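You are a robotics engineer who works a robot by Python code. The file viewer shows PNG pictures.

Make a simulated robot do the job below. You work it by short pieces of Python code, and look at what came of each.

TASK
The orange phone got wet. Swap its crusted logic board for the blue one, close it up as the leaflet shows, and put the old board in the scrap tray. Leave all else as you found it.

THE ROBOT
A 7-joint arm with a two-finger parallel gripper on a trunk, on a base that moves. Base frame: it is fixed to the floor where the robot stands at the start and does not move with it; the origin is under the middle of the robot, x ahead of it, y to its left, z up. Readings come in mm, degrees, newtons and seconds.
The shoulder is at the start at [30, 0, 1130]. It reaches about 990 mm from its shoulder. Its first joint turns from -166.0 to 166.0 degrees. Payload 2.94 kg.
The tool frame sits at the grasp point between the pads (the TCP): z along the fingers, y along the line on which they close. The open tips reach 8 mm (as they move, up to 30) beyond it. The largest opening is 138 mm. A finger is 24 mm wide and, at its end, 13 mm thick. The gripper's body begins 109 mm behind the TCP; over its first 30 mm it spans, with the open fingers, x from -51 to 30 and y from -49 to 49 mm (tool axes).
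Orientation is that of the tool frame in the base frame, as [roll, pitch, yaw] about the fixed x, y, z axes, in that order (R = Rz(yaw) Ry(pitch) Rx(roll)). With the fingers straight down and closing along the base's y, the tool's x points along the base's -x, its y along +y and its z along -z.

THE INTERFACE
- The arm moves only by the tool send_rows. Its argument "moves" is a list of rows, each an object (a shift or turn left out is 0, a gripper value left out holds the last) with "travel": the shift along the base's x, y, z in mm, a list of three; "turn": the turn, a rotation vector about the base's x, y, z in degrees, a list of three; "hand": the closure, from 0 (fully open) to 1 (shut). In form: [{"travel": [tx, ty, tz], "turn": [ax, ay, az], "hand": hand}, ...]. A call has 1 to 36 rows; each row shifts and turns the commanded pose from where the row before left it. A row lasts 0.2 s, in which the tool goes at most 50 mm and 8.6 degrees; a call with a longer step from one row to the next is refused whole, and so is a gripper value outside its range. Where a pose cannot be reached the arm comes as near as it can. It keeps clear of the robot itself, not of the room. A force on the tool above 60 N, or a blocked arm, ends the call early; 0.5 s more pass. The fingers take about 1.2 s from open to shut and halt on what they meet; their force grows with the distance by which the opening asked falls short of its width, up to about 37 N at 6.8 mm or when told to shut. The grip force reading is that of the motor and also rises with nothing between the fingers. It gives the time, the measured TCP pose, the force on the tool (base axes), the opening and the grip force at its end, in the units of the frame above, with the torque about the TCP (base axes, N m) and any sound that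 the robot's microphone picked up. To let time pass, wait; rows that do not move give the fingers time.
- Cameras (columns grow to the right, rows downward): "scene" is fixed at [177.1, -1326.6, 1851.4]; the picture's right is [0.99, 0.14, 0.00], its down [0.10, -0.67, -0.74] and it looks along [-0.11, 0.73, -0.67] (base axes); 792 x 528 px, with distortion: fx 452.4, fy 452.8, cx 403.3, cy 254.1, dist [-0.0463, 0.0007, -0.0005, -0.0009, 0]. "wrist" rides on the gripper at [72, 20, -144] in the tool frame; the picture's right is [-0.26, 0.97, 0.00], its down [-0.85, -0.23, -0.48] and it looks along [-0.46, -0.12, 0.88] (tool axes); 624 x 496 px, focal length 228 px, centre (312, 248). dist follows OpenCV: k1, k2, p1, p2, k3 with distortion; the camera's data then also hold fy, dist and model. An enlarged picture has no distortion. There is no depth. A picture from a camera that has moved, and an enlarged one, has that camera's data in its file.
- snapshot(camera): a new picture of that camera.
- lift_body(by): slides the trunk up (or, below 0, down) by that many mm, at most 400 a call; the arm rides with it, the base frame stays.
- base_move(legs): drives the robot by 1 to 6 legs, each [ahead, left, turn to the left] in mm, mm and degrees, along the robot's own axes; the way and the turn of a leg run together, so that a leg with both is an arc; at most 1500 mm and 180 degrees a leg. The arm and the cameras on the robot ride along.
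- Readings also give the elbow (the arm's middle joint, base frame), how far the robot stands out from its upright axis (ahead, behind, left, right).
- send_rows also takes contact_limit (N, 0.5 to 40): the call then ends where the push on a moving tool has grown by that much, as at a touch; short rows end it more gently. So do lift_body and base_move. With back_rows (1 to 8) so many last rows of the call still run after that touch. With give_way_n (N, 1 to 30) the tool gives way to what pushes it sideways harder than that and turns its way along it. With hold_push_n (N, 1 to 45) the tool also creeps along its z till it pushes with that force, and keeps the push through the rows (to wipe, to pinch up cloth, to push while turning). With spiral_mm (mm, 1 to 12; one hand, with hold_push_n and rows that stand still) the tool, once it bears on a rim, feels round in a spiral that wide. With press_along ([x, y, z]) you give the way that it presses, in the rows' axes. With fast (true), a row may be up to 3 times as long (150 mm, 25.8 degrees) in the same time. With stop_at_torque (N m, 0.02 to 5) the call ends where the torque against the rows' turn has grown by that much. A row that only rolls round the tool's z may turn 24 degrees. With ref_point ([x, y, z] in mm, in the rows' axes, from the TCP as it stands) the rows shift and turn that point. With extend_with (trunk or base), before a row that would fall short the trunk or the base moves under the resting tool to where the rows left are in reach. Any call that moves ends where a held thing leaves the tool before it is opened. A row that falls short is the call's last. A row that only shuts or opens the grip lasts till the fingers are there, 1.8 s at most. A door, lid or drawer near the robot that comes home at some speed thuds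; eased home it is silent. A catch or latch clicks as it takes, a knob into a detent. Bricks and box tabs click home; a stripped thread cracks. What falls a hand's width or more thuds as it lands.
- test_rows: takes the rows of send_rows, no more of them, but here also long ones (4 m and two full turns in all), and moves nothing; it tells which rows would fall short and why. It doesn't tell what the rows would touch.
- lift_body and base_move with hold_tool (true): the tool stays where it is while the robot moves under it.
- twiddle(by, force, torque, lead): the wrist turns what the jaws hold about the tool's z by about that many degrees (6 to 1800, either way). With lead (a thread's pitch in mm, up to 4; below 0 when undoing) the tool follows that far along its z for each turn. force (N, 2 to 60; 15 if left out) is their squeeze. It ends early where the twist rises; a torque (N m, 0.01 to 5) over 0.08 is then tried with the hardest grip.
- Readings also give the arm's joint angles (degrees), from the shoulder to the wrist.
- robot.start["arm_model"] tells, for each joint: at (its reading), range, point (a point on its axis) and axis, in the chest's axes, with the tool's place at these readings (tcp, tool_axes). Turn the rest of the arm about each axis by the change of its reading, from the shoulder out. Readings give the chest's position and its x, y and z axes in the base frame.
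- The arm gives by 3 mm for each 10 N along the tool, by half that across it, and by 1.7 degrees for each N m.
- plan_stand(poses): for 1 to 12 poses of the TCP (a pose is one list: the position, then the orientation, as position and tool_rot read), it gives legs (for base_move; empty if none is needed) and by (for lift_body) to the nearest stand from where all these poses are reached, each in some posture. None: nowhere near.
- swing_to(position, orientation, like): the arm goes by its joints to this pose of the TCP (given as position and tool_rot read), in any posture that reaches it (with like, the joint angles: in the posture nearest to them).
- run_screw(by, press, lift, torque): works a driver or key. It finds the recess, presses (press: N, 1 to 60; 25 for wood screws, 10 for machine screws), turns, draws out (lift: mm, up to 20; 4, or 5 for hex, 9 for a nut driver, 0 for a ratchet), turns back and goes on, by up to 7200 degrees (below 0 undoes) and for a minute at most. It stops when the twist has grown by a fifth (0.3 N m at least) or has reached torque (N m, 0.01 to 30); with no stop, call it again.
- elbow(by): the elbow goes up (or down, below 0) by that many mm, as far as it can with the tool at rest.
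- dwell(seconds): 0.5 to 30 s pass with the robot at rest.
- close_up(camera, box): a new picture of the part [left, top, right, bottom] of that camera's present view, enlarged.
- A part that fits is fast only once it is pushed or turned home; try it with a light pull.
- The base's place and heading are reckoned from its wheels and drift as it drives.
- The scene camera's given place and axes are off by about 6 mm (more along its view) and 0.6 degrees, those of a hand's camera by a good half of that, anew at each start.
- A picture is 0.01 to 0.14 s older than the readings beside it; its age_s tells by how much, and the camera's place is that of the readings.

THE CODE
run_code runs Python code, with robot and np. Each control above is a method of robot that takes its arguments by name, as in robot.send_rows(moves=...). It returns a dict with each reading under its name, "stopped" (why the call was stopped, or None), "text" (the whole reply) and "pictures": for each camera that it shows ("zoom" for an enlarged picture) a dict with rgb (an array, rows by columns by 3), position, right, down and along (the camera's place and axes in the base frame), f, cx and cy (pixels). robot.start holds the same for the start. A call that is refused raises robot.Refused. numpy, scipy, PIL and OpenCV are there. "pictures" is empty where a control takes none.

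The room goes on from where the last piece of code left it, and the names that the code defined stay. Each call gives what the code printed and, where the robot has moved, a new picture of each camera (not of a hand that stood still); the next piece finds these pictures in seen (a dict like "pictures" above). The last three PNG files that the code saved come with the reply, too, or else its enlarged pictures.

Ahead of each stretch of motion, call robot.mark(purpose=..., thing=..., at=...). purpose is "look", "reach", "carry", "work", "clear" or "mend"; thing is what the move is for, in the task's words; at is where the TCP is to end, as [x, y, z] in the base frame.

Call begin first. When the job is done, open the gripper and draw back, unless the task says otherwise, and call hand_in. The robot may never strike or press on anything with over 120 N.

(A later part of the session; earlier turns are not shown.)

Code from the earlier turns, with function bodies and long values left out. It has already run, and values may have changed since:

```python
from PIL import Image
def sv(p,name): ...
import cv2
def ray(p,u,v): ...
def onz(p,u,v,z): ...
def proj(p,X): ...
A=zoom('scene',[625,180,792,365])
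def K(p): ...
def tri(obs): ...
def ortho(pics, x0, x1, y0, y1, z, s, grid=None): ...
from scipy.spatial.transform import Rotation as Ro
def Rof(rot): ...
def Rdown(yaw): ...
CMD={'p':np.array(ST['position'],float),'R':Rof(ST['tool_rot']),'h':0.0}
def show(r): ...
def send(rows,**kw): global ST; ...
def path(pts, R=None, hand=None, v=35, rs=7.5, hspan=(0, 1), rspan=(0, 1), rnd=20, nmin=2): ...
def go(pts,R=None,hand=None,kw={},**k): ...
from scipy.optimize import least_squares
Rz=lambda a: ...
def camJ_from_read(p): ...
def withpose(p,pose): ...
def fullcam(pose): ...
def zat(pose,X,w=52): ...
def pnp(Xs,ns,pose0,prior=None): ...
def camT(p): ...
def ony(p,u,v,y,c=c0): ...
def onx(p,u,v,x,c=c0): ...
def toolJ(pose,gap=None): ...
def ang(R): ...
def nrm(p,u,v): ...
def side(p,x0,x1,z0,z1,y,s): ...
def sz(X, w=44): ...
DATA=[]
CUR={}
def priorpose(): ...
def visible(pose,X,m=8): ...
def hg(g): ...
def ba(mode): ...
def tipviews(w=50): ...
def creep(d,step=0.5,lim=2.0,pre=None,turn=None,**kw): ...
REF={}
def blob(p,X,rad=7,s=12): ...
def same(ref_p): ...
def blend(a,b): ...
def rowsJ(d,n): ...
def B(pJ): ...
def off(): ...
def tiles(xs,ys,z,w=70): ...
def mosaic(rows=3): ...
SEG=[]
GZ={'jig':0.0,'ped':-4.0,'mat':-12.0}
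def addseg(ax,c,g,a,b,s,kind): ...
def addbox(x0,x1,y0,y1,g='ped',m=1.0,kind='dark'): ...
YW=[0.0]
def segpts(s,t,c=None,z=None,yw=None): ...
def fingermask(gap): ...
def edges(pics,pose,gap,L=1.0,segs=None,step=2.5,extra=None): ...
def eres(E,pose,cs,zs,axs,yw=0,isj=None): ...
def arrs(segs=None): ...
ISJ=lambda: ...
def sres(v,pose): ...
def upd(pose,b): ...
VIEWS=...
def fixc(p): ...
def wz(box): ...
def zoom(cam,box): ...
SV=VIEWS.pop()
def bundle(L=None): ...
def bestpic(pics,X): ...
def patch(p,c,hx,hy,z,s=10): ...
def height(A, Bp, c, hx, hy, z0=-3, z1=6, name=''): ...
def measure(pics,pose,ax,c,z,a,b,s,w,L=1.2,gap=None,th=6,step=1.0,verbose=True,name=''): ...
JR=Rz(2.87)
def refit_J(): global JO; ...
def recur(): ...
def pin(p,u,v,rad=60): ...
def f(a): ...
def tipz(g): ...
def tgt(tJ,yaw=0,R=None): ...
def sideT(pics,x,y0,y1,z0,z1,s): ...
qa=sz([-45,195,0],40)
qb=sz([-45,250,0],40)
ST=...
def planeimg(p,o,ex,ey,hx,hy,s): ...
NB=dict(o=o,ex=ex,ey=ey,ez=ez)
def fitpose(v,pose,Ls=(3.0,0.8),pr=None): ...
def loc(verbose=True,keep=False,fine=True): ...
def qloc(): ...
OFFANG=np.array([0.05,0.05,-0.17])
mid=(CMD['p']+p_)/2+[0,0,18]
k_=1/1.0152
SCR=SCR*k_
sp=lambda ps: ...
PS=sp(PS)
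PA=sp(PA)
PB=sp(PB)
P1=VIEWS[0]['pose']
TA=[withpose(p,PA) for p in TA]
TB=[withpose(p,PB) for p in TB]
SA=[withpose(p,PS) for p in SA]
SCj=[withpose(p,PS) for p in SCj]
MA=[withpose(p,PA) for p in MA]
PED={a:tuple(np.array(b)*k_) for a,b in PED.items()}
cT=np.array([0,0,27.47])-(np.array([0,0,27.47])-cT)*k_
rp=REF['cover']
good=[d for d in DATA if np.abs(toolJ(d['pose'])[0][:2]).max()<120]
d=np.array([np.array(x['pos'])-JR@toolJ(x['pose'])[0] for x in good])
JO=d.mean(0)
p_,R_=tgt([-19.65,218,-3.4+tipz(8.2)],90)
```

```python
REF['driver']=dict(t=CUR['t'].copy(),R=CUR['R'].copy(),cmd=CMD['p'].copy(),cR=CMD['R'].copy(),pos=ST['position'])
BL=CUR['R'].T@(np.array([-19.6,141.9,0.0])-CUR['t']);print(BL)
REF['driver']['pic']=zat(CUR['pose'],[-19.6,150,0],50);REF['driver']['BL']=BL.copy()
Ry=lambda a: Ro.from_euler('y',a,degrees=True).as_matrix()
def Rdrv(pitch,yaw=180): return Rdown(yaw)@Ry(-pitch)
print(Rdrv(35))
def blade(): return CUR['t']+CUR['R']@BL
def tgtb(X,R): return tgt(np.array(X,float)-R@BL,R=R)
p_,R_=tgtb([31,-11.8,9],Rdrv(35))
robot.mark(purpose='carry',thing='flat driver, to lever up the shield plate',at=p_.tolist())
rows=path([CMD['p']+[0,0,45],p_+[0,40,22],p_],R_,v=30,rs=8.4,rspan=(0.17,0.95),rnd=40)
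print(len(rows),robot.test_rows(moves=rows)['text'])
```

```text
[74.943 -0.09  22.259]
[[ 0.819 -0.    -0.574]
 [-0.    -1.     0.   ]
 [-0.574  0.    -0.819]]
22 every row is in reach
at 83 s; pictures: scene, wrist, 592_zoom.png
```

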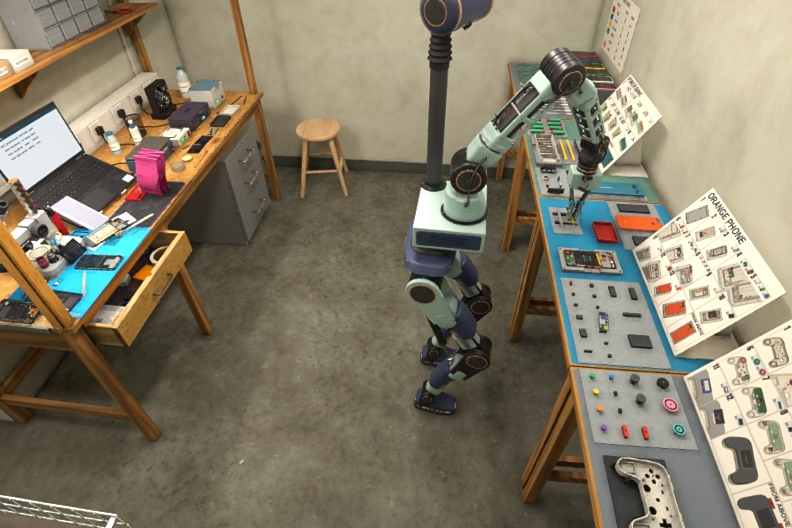

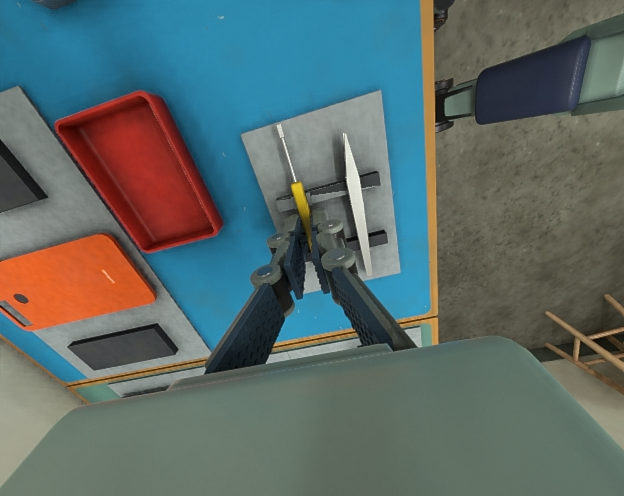

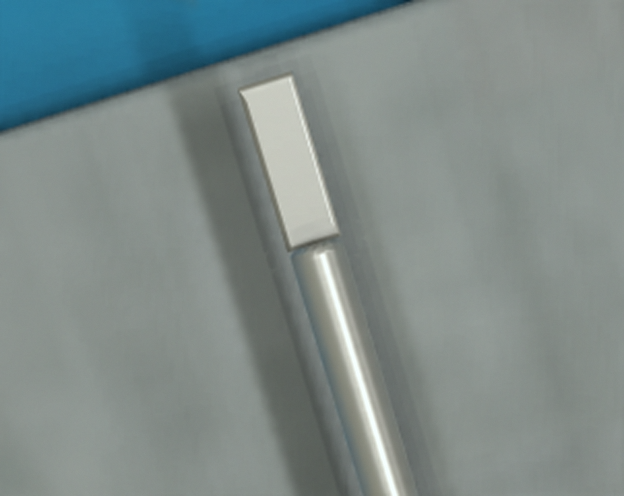

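```python
Aj=withpose(fixc(dict(A)),PS)
bl=onz(Aj,221,199,-10);br=onz(Aj,343,492,-10)
def onyJ(p,u,v,y): d=ray(p,u,v);return p['position']+d*(y-p['position'][1])/d[1]
print(bl,br,onyJ(Aj,452,25,bl[1]),onyJ(Aj,672,320,br[1]))
def trace(rows,pts):
    p=CMD['p'].copy();R=CMD['R'].copy();out=[]
    for m in rows:
        p=p+m.get('travel',[0,0,0]);R=Ro.from_rotvec(m.get('turn',[0,0,0]),degrees=True).as_matrix()@R
        out.append(np.concatenate([JR.T@(p+R@np.array(q)-JO) for q in pts]))
    return np.array(out)
tr=trace(rows,[BL,cT]);print(tr.round(0)[::2])
tl_=onyJ(Aj,452,25,bl[1]);lean=(tl_[0]-bl[0])/(tl_[2]-bl[2])
clear=(bl[0]+(tr[:,5]+10)*lean-tr[:,3]).min();print('camera to leaflet',clear)
if clear>60 and tr[3:,2].min()>7:
    r=send(rows+[{},{},{}],);loc()
    Image.fromarray(ortho(CUR['pics'],0,90,-45,45,2,12,5)).save('a.png')
    sv(sz([30,-12,6],30),'b.png')
    print(blade())
```

```text
[159.438  70.422 -10.   ] [ 158.972 -349.773  -10.   ] [308.473  70.422 248.812] [ 310.671 -349.773  247.338]
[[-21. 142.   3. -42. 148. 170.]
 [-21. 142.  15. -42. 148. 182.]
 [-19. 139.  36. -39. 144. 203.]
 [-11. 116.  46. -24. 113. 214.]
 [  2.  87.  45.   1.  72. 213.]
 [ 16.  61.  43.  33.  34. 209.]
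 [ 27.  38.  40.  65.   5. 201.]
 [ 33.  20.  38.  92. -13. 192.]
 [ 34.   6.  30. 110. -23. 177.]
 [ 31.  -3.  18. 119. -27. 160.]
 [ 30. -11.  11. 121. -32. 152.]]
camera to leaflet 131.58554946971935
t 88.1 pos [596.2, -200.3, 936.8] rot [179.7, 34.9, 2.6] F [0.7, 0.2, -1.2] M [0.01, 0.0, 0.02] gap 7.9 grip 36.6 stop None | cmd [ 593.845 -200.608  937.693]
   >> mean force: [-0.02, 0.17, -0.28]
   >> joints allow a turn about the tool's z of: [360.0, -30.0]
edges 185 med 0.028 inl 0.87 scr 3 TCP [-17.983 -11.588  71.514] ang [ 54.033   0.414 171.593] tip [-33.018 -11.689  50.008] | read-vis [ 1.701 -0.233 -0.755] [ 0.035 -0.057 -0.081] cmd-vis [-0.667 -0.423  0.138] [ 0.331  0.092 -0.154]
[ 30.685 -11.813  10.332]
at 88 s; pictures: scene, wrist, a.png, b.png
```

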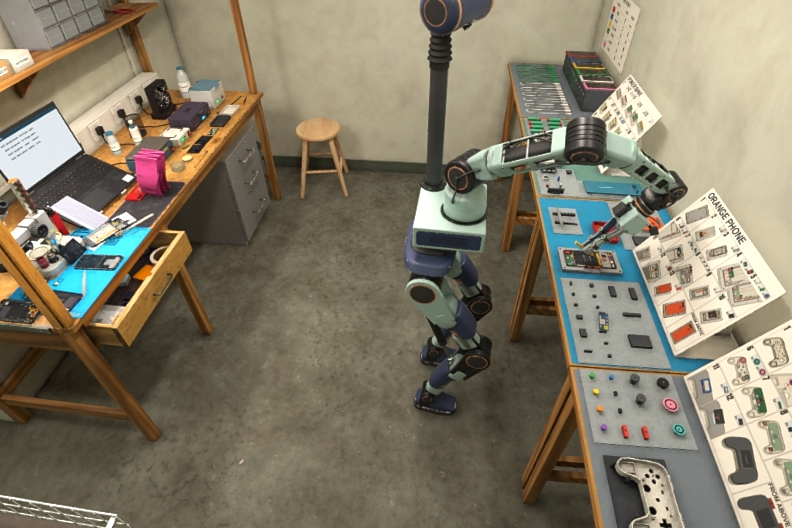

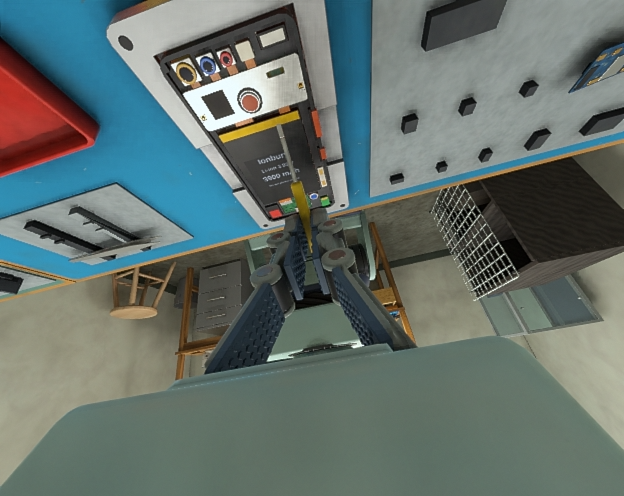

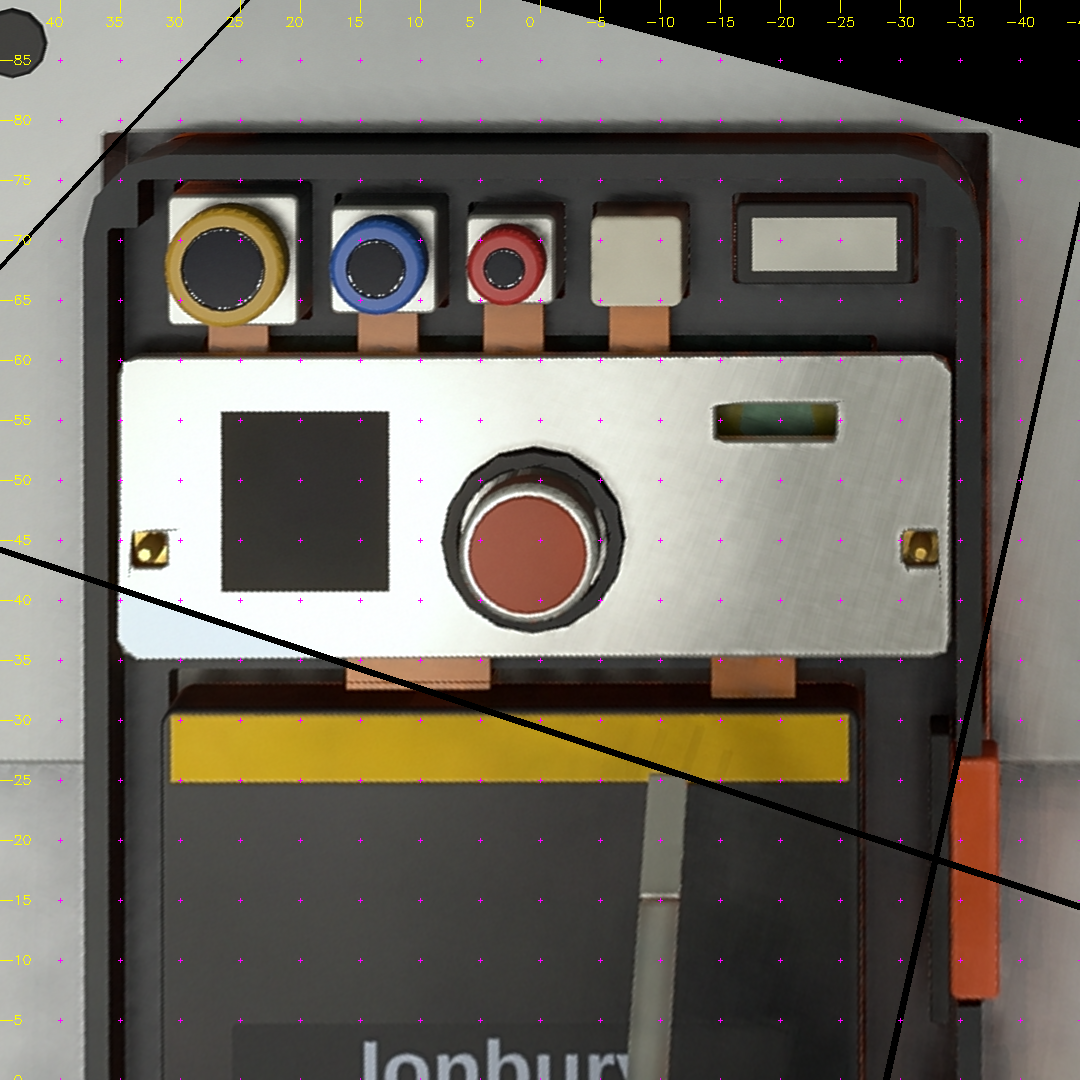

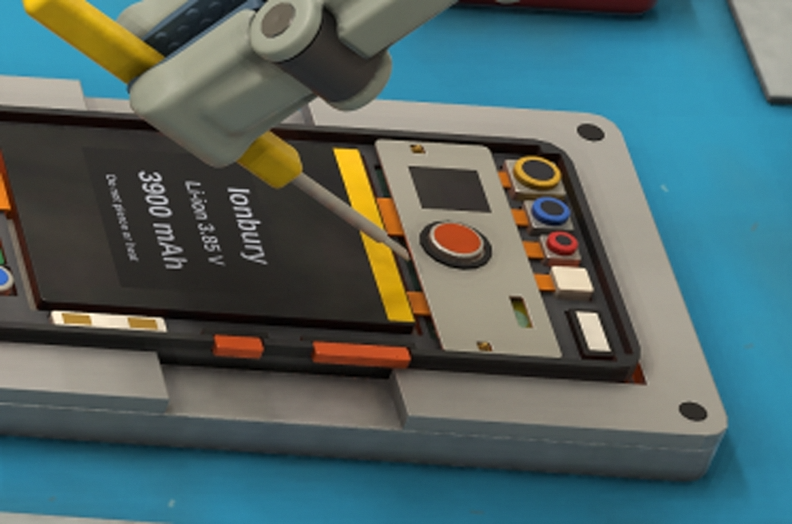

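```python
VIEWS.append(CUR['v']);bundle(1.2);bundle(0.7);CUR['pose']=VIEWS[-1]['pose'];recur();PC=CUR['pose'];print(blade())
TC=[zat(PC,[x,y,2],60) for x in (35,55,72) for y in (-24,0,24)]
PA=VIEWS[2]['pose'];TA=[withpose(p,PA) for p in TA]
def edge2(ax,c,a,b,s,w,z0,name,views=None,L=1.0):
    # the same edge in two or more views -> place and height
    rays=[]
    for pics,pose in (views or ((TA,PA),(TC,PC))):
        m=measure(pics,pose,ax,c,z0,a,b,s,w,L=L,verbose=False,name=name)
        if m is None: return
        rays.append((m[0],(m[0]-pose[0][1-ax])/(pose[0][2]-z0)))
    A_=np.array([[1,k] for c_,k in rays]);sol=np.linalg.lstsq(A_,np.array([c_ for c_,k in rays]),rcond=None)[0]
    print('%-16s c %.2f z %.2f'%(name,sol[0],z0+sol[1]),np.array(rays)[:,0])
W=[1,1,1];Wn=[-1,-1,-1]
edge2(1,31.6,-12,2,1,[-1,-1,0],2.9,'tape far');edge2(1,25.8,-6,20,-1,[-1,-1,0],2.9,'tape near')
edge2(1,36.1,-10,0,-1,Wn,2.8,'plate near');edge2(1,60.7,-30,-14,1,Wn,2.8,'plate far')
edge2(1,56.3,14,24,1,W,2.9,'graphite far');edge2(1,41.4,14,24,-1,W,2.9,'graphite near')
edge2(1,72.6,-10.5,-5.5,1,Wn,2.8,'white far');edge2(1,72.1,-28,-19,1,Wn,1.8,'ear far')
Image.fromarray(np.hstack([ortho(T,28,82,-36,0,3.2,20,2) for T in (TA,TC)])).save('a.png')
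wb=zat(PC,blade(),30);sb=sz(blade(),20)
ims=[]
for p in (wb,sb):
    im=p['rgb'][:496].copy()
    for dy in (-1.5,1.5):
        for dz in (-.45,.45):
            u,v=proj(p,CUR['t']+CUR['R']@(BL+[0,dy,dz]));cv2.drawMarker(im,(int(round(u)),int(round(v))),(0,255,0),cv2.MARKER_CROSS,5,1)
    ims.append(im)
Image.fromarray(cv2.resize(np.hstack(ims),None,fx=1.3,fy=1.3)).save('b.png')
```

```text
0 252 med 0.01 inl 1.0 scr 0.015 [-0.029 -0.03  -0.004  0.006 -0.004  0.002]
1 99 med 0.008 inl 1.0 scr 0.024 [-0.048  0.008 -0.034 -0.003 -0.012 -0.001]
2 165 med 0.007 inl 1.0 scr 0.023 [-0.029 -0.024 -0.017  0.005 -0.007 -0.003]
3 248 med 0.008 inl 0.98 scr 0.005 [-0.043 -0.024 -0.03   0.002 -0.011 -0.006]
4 187 med 0.009 inl 1.0 scr 0.023 [-0.017  0.004  0.004 -0.006 -0.003 -0.006]
{'jig': np.float64(-0.28093973418068313), 'ped': np.float64(-3.9027507185355734), 'mat': np.float64(-12.016774382605309), 'tmp': 4.531126871552402} [np.float64(-0.010295116771065604)]
0 252 med 0.01 inl 1.0 scr 0.014 [-0.001 -0.    -0.002 -0.    -0.    -0.   ]
1 99 med 0.008 inl 1.0 scr 0.024 [-0.003 -0.001 -0.001  0.    -0.001  0.   ]
2 165 med 0.007 inl 1.0 scr 0.023 [ 0.005 -0.     0.002  0.     0.001 -0.   ]
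3 247 med 0.009 inl 0.99 scr 0.005 [ 0.005  0.004 -0.003 -0.001  0.002  0.   ]
4 188 med 0.01 inl 1.0 scr 0.024 [ 0.002  0.001 -0.002 -0.     0.001  0.001]
{'jig': np.float64(-0.2814711450571143), 'ped': np.float64(-3.904334269255231), 'mat': np.float64(-12.020951554411765), 'tmp': 4.531126871552402} [np.float64(-0.010046685341100635)]
[ 30.678 -11.814  10.328]
tape far         c 31.39 z 3.54 [31.639 30.999]
tape near        c 25.89 z 3.53 [26.123 25.484]
plate near       c 35.93 z 2.85 [35.953 35.907]
plate far        c 60.80 z 3.22 [61.022 60.628]
graphite far     c 56.31 z 3.23 [56.481 56.17 ]
graphite near    c 41.36 z 3.25 [41.509 41.168]
white far        c 72.49 z 3.48 [72.892 72.265]
ear far          c 72.01 z 2.45 [72.391 71.798]
at 88 s; pictures: a.png, b.png
```

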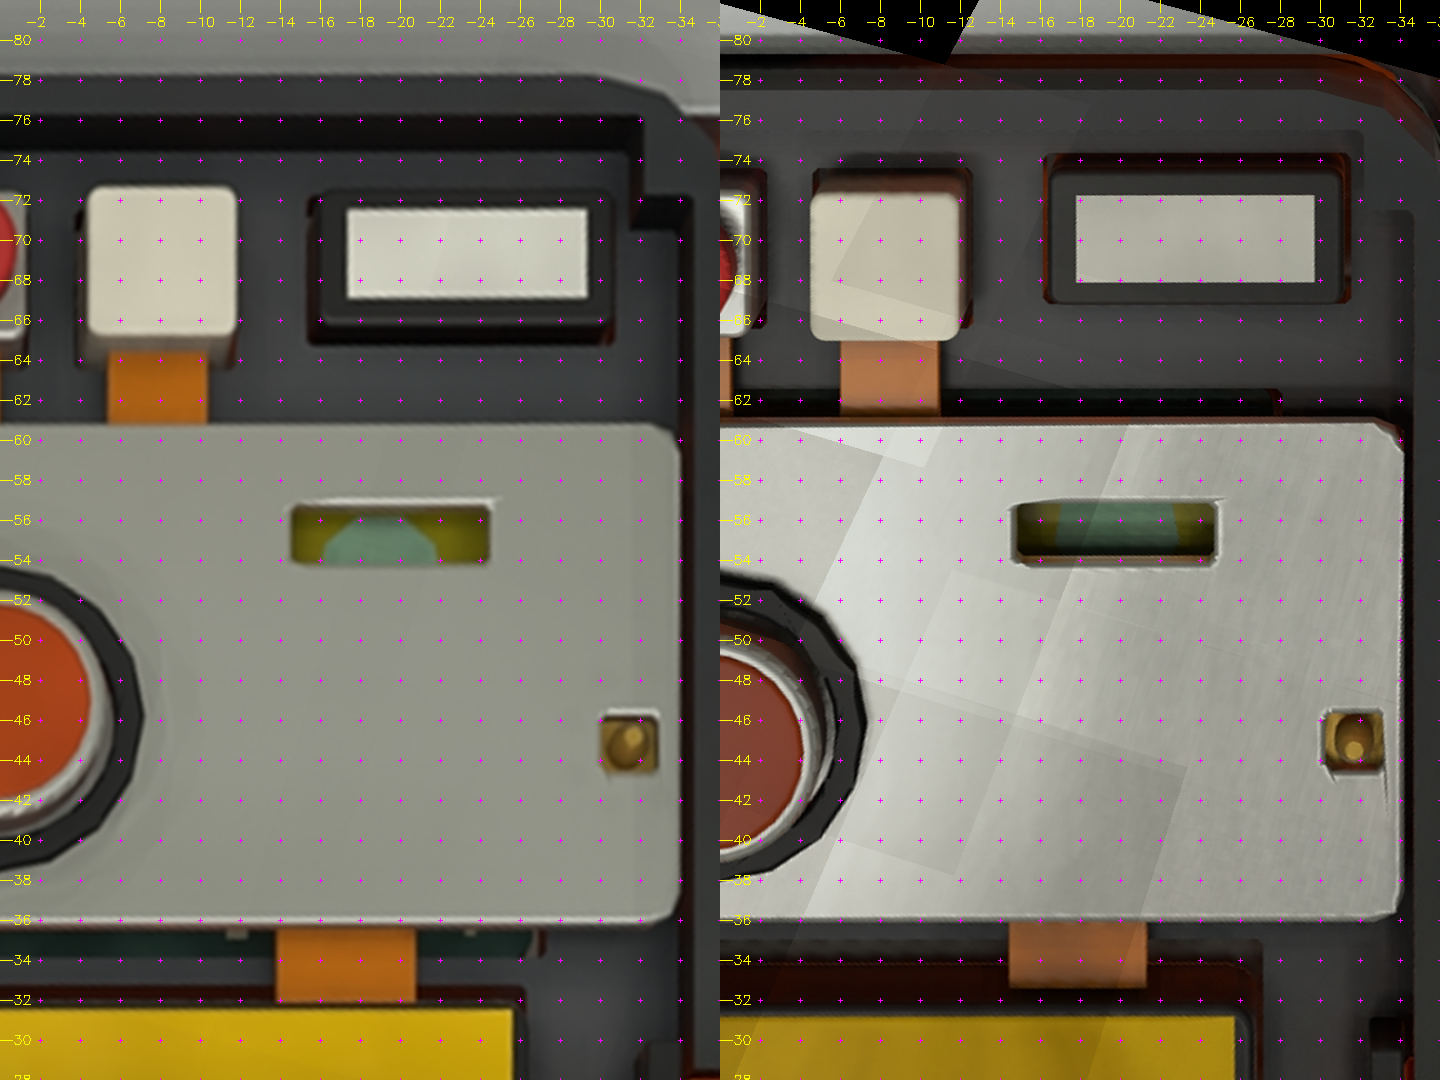

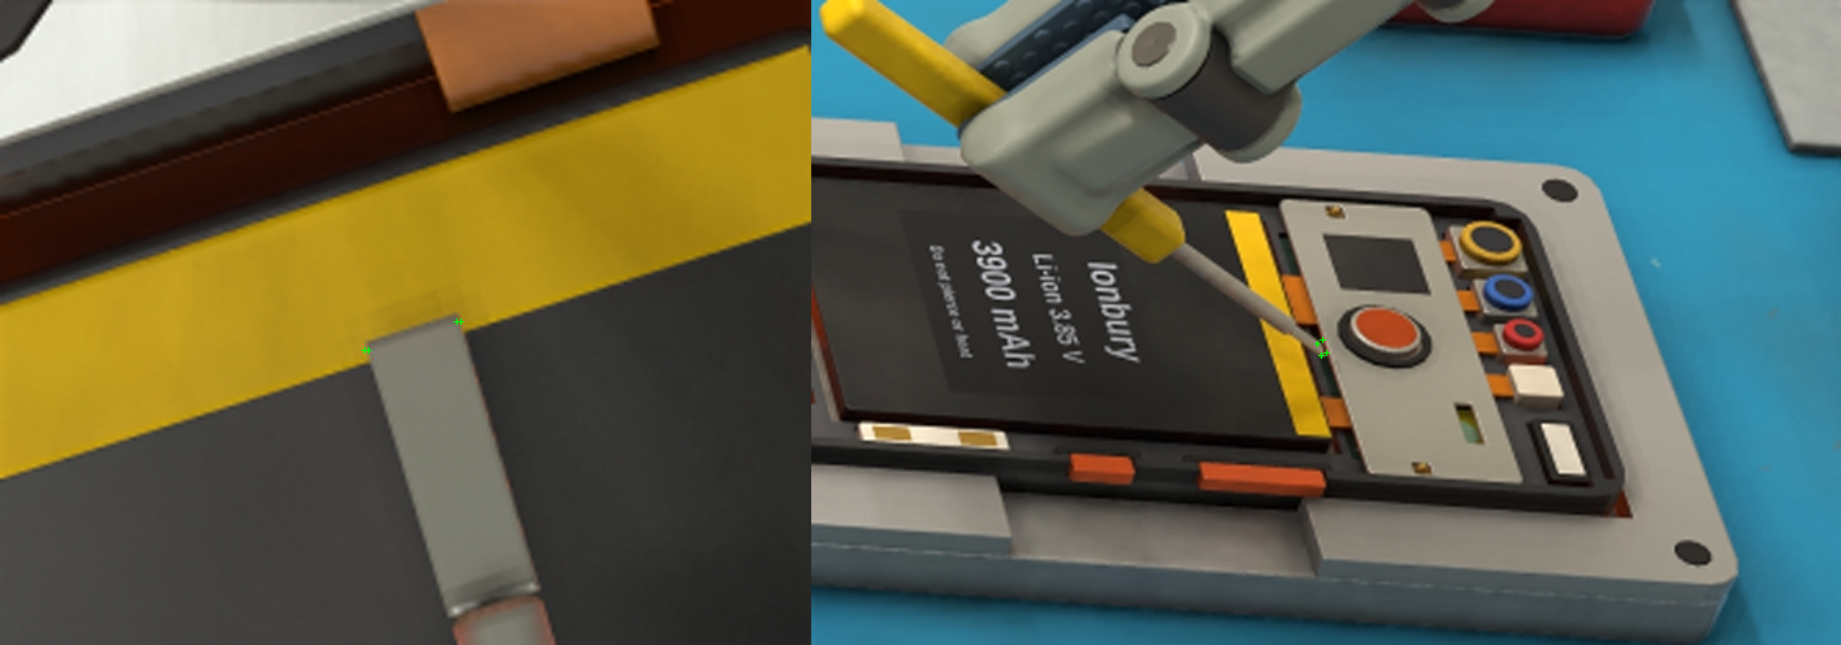

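```python
BL=BL+[0.35,0,0]
def bladepath(wps,n=None):
    # wps: (tip xyz in J, pitch, yaw); straight rows between them, relative to the measured tip
    rows=[];p=CMD['p'].copy();R=CMD['R'].copy();Rn=JR.T@R;off=blade()-(JR.T@(p-JO)+Rn@BL)
    for (X,Rt,k) in wps:
        R1=JR@Ro.from_rotvec(OFFANG,degrees=True).as_matrix()@Rt;b0=p+R@BL;b1=B(np.array(X,float)-off);rv=Ro.from_matrix(R1@R.T).as_rotvec(degrees=True);R0=R.copy()
        for i in range(1,k+1):
            Ri=Ro.from_rotvec(rv*i/k,degrees=True).as_matrix()@R0;pi=b0+(b1-b0)*i/k-Ri@BL
            rows.append({'travel':(pi-p).tolist(),'turn':(rv/k).tolist()});p=pi;R=Ri
    return rows
def lookb(name='a.png',half=18,z=2,s=24):
    b=blade();q=zat(CUR['pose'],b,70);sq=sz(b,26)
    im=ortho([q],b[0]-half,b[0]+half,b[1]-half,b[1]+half,z,s,2)
    s2=cv2.resize(sq['rgb'][:,134:658],(im.shape[1],im.shape[0]),interpolation=cv2.INTER_CUBIC)
    Image.fromarray(np.hstack([im,s2])).save(name);print('blade',b)
robot.mark(purpose='work',thing='lever up the shield plate with the flat driver',at=B(np.array([33.5,-11.8,2])-Rdrv(32)@BL).tolist())
r=send(bladepath([([32.8,-11.8,4.2],Rdrv(32),4),([33.4,-11.8,1.9],Rdrv(32),4)])+[{},{},{}],contact_limit=4)
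loc();lookb()
```

```text
t 90.5 pos [594.8, -200.2, 926.7] rot [-179.9, 31.7, 2.9] F [1.3, -0.7, 1.2] M [0.01, -0.13, 0.01] gap 7.9 grip 36.0 stop None | cmd [ 593.13  -200.617  926.824]
   >> mean force: [0.16, 0.0, 1.82]
   >> joints allow a turn about the tool's z of: [360.0, -30.0]
edges 184 med 0.013 inl 0.99 scr 2 TCP [-19.788 -12.159  61.494] ang [ -48.978    0.069 -173.162] tip [-33.533 -12.145  39.141] | read-vis [ 2.113  0.508 -0.834] [ 0.03   0.113 -0.053] cmd-vis [ 0.424  0.175 -0.71 ] [-0.004  0.463 -0.201]
blade [ 32.691 -11.985   3.095]
at 91 s; pictures: scene, wrist, a.png
```

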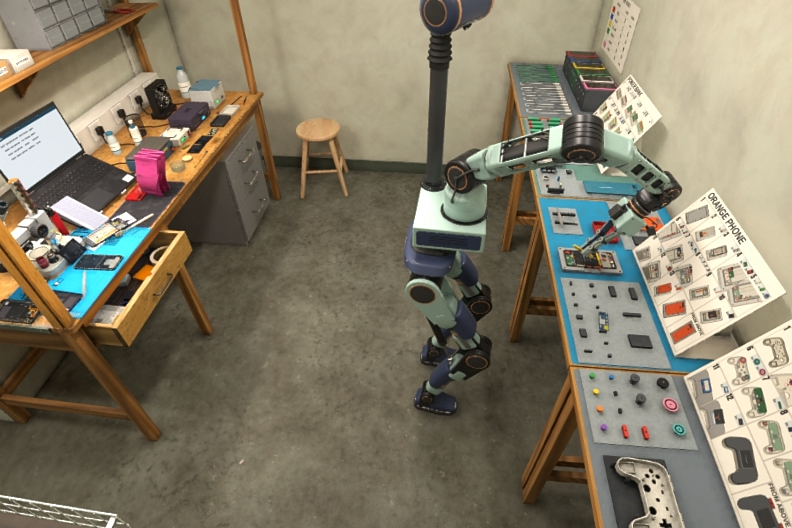

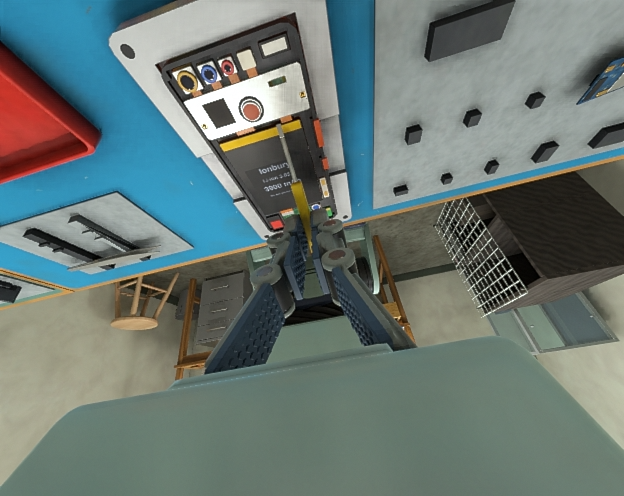

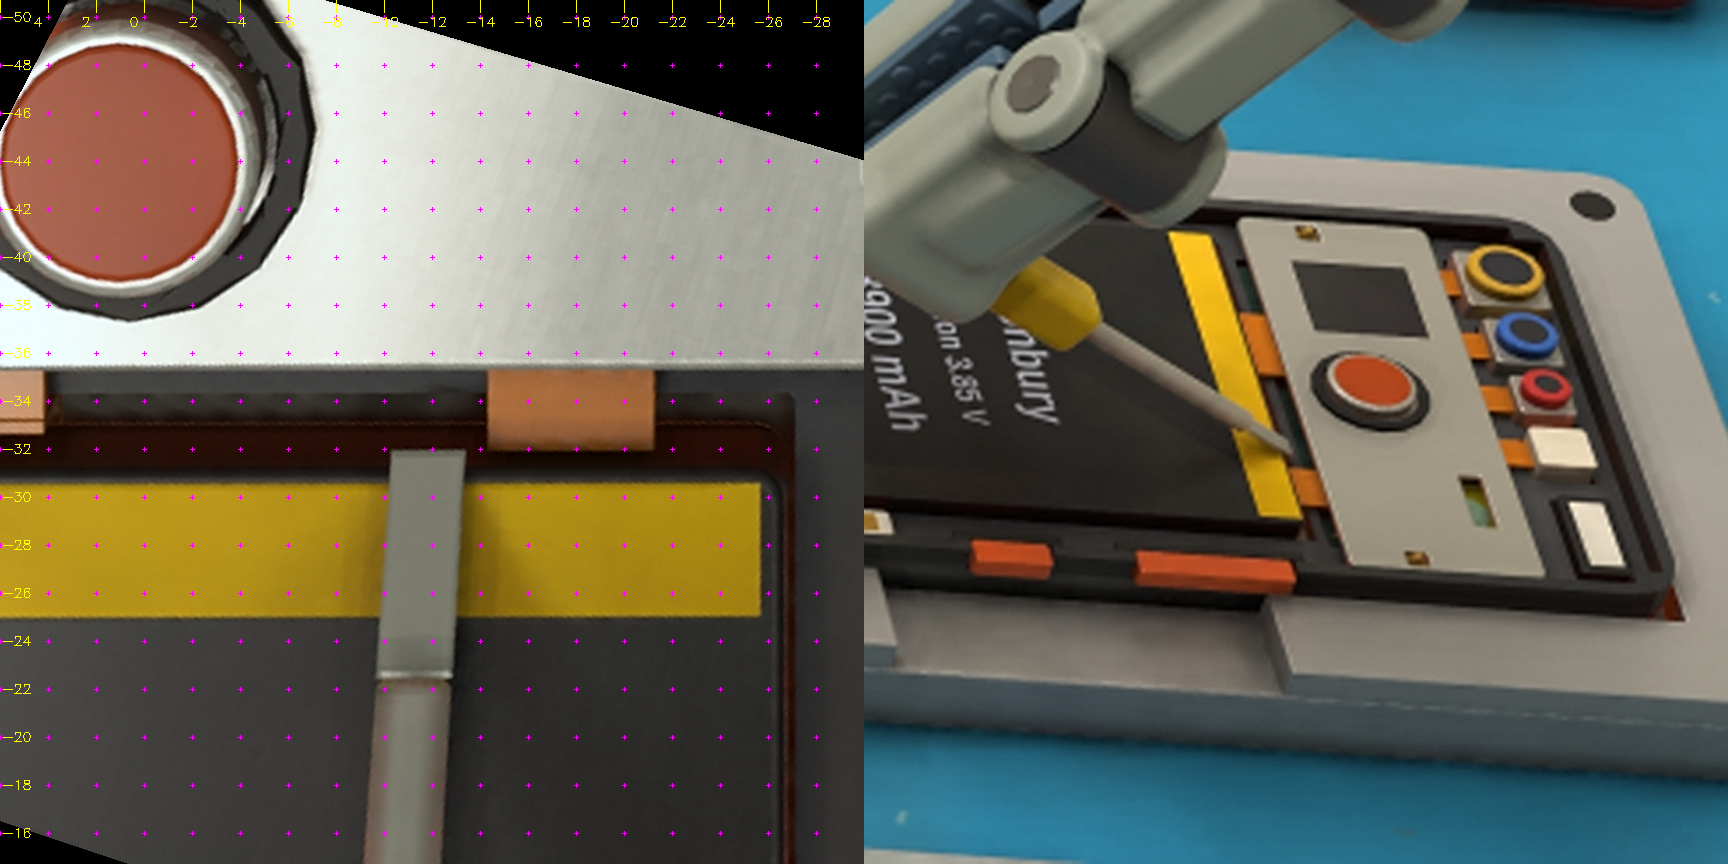

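```python
def bladerel(wps):
    rows=[];p=CMD['p'].copy();R=CMD['R'].copy()
    for (d,Rt,k) in wps:
        R1=R if Rt is None else JR@Ro.from_rotvec(OFFANG,degrees=True).as_matrix()@Rt
        b0=p+R@BL;b1=b0+JR@np.array(d,float);rv=Ro.from_matrix(R1@R.T).as_rotvec(degrees=True);R0=R.copy()
        for i in range(1,k+1):
            Ri=Ro.from_rotvec(rv*i/k,degrees=True).as_matrix()@R0;pi=b0+(b1-b0)*i/k-Ri@BL
            rows.append({'travel':(pi-p).tolist(),'turn':(rv/k).tolist()});p=pi;R=Ri
    return rows
r=send(bladerel([([3.2,0.1,-1.7],None,5),([1.3,0,0],Rdrv(30),2)])+[{},{},{}],contact_limit=6)
loc();lookb()
```

```text
t 92.7 pos [596.8, -199.5, 923.1] rot [-179.8, 30.2, 3.1] F [0.4, 0.0, 0.3] M [0.02, 0.0, 0.0] gap 7.9 grip 36.9 stop None | cmd [ 595.6   -200.385  923.273]
   >> mean force: [-0.24, 0.04, 0.71]
   >> joints allow a turn about the tool's z of: [360.0, -30.0]
edges 185 med 0.012 inl 0.99 scr 2 TCP [-17.097 -10.983  57.929] ang [ -46.907    0.211 -173.717] tip [-30.305 -10.93   35.255] | read-vis [ 1.454 -0.069 -0.869] [ 0.027 -0.021  0.106] cmd-vis [ 0.212 -0.894 -0.696] [-0.096 -0.171 -0.194]
blade [ 36.758 -10.726   0.798]
at 93 s; pictures: scene, wrist, a.png
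```

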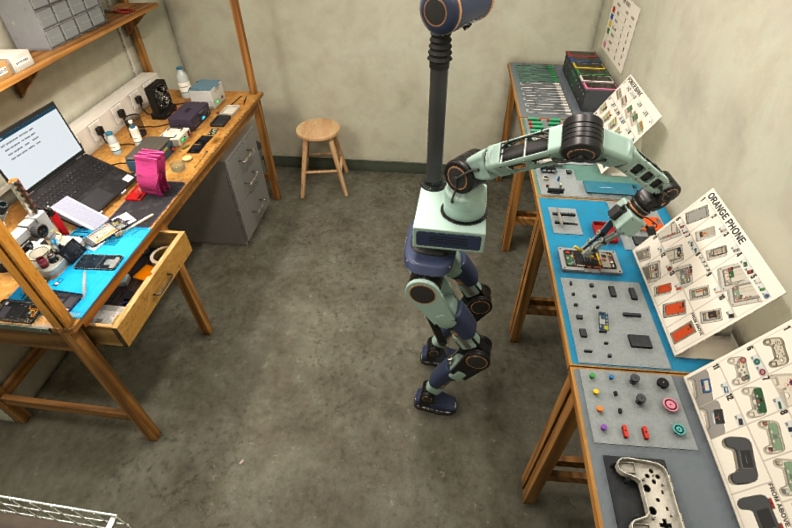

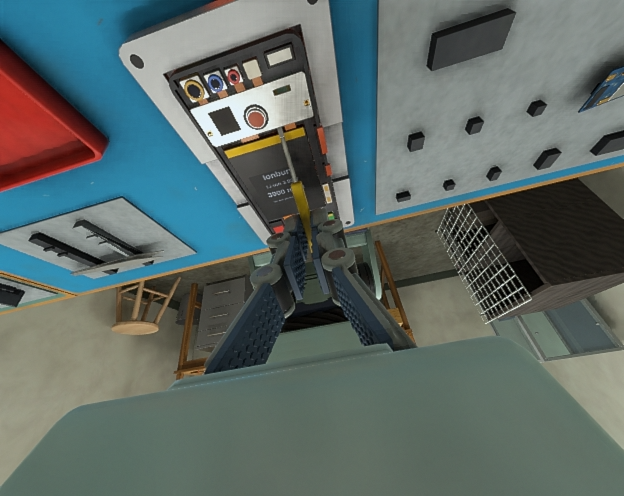

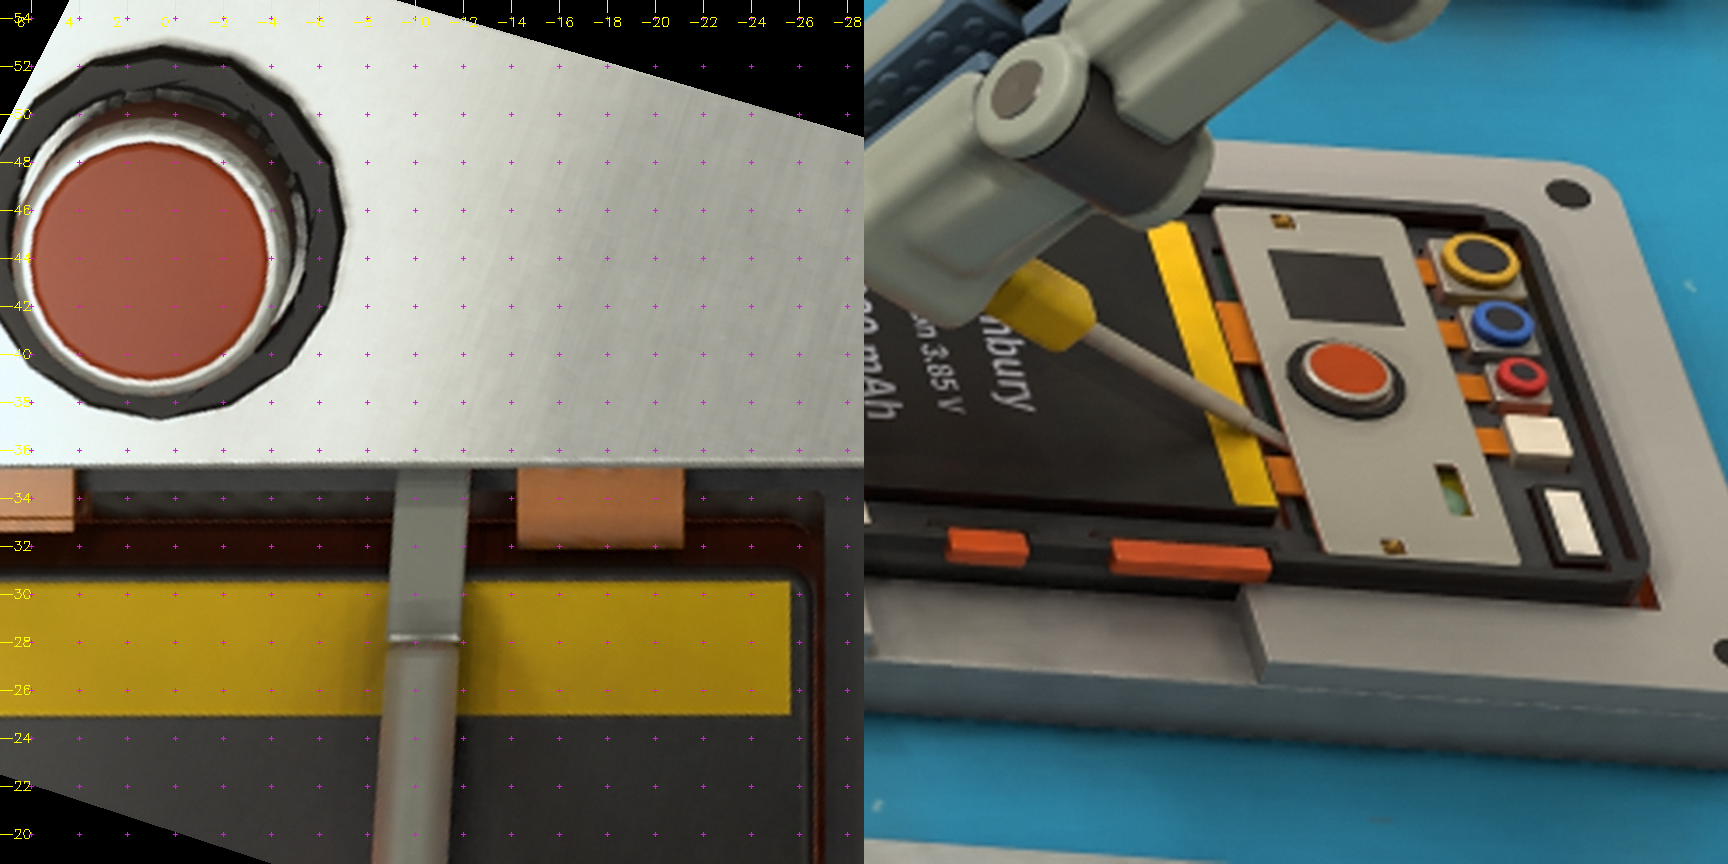

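```python
r=send(bladerel([([0,-1.15,0.2],None,2),([2.0,0,0.2],Rdrv(27),3),([2.2,0,1.6],Rdrv(20),4)])+[{},{},{}],contact_limit=5)
loc();lookb()
```

```text
t 95.5 pos [591.1, -200.3, 913.9] rot [180.0, 19.8, 2.6] F [0.6, 1.3, -0.1] M [0.01, -0.05, -0.02] gap 7.9 grip 36.4 stop None | cmd [ 590.79  -201.742  915.026]
   >> mean force: [0.14, 0.13, 0.17]
   >> joints allow a turn about the tool's z of: [360.0, -40.0]
   >> heard: pop
edges 177 med 0.014 inl 1.00 scr 2 TCP [-22.205 -12.201  48.966] ang [ 30.927  -0.032 177.086] tip [-31.099 -12.173  24.279] | read-vis [ 0.829  0.635 -1.106] [ 0.02  -0.013 -0.037] cmd-vis [ 0.448 -0.789  0.019] [0.071 0.237 0.064]
blade [ 41.085 -12.385   2.504]
at 96 s; pictures: scene, wrist, a.png
```

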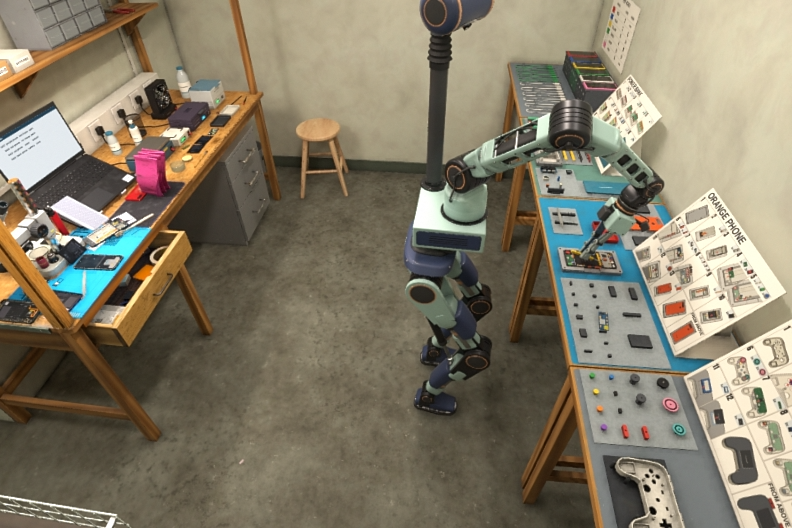

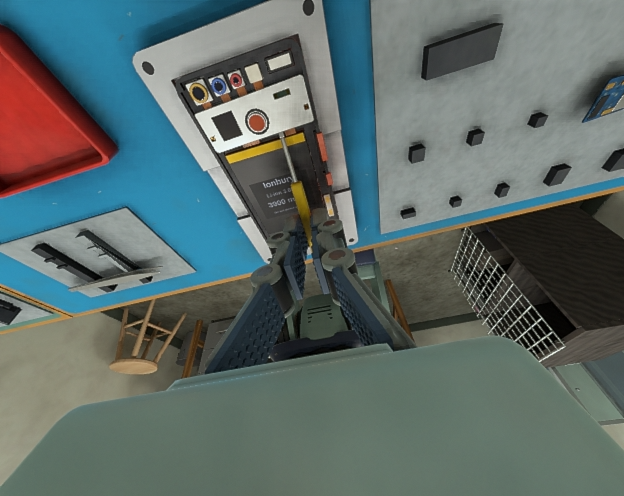

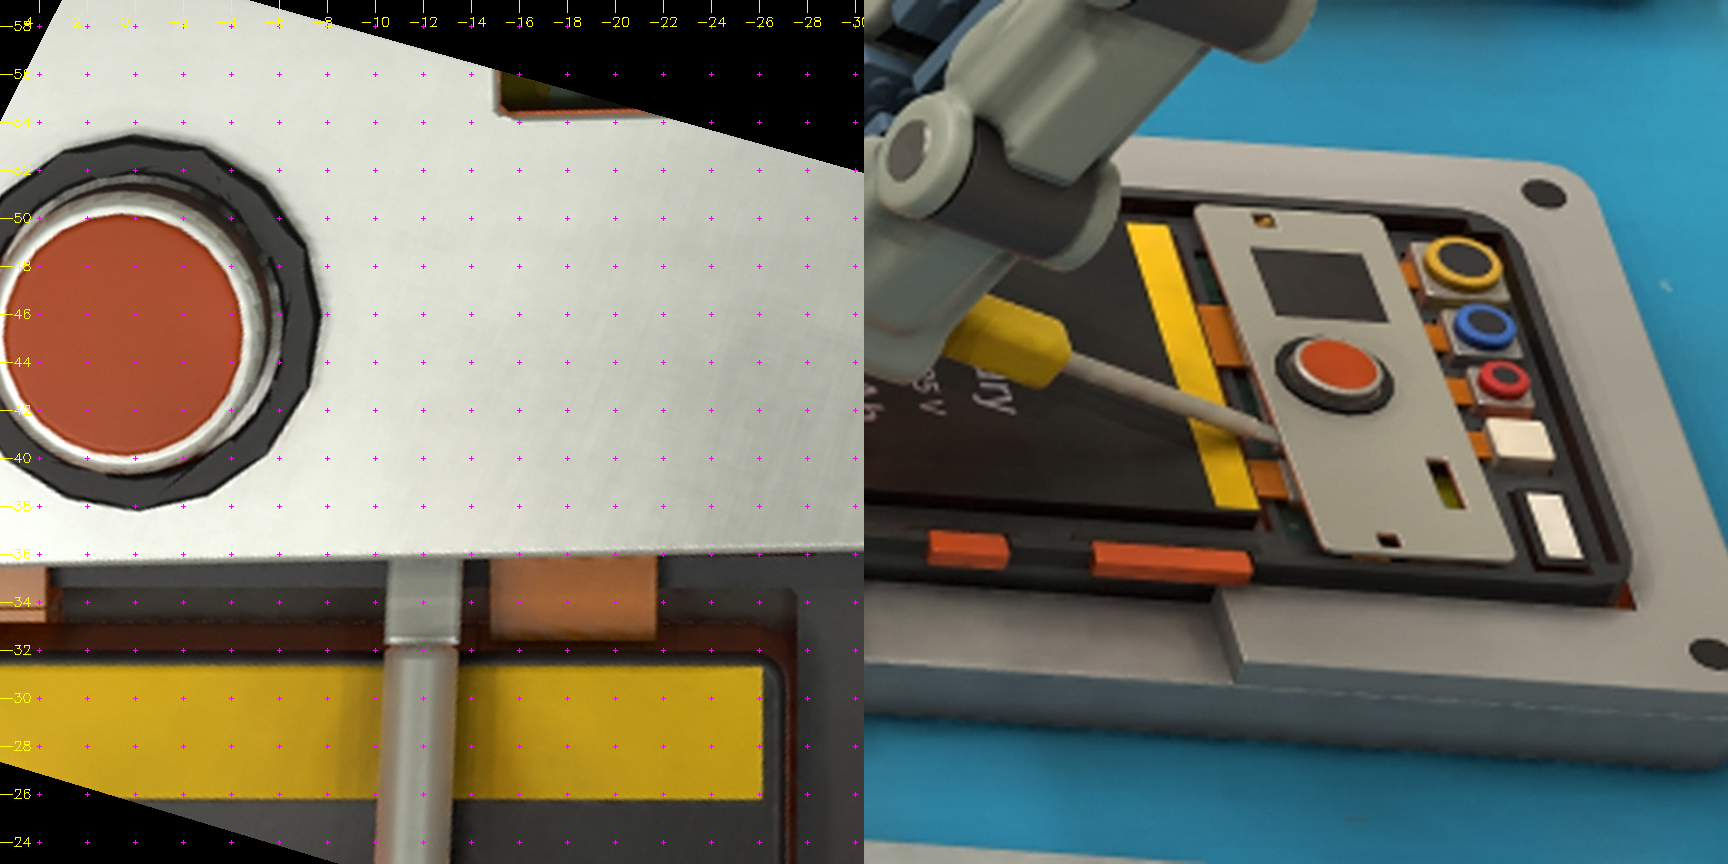

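```python
r=send(bladerel([([1.2,2.5,2.0],Rdrv(12),4),([1.2,4.5,2.9],Rdrv(2),4),([0,0,-0.6],Rdrv(0.3),3)])+[{},{},{}],contact_limit=5)
loc();lookb(half=40,z=4,s=11)
```

```text
t 98.5 pos [582.3, -193.8, 894.5] rot [-179.9, 0.2, 2.8] F [-0.7, 0.2, 2.4] M [0.05, -0.11, 0.05] gap 7.9 grip 36.4 stop None | cmd [ 580.792 -195.178  895.321]
   >> mean force: [0.32, -0.18, 1.78]
   >> joints allow a turn about the tool's z of: [360.0, -40.0]
edges 180 med 0.022 inl 1.00 scr 3 TCP [-30.82   -5.275  29.746] ang [  0.435  -0.344 179.91 ] tip [-30.946  -5.175   3.506] | read-vis [ 0.98   0.642 -1.286] [-0.119 -0.077  0.019] cmd-vis [-0.595 -0.659 -0.465] [-0.169  0.073 -0.08 ]
blade [44.365 -5.217  7.124]
at 99 s; pictures: scene, wrist, a.png
```

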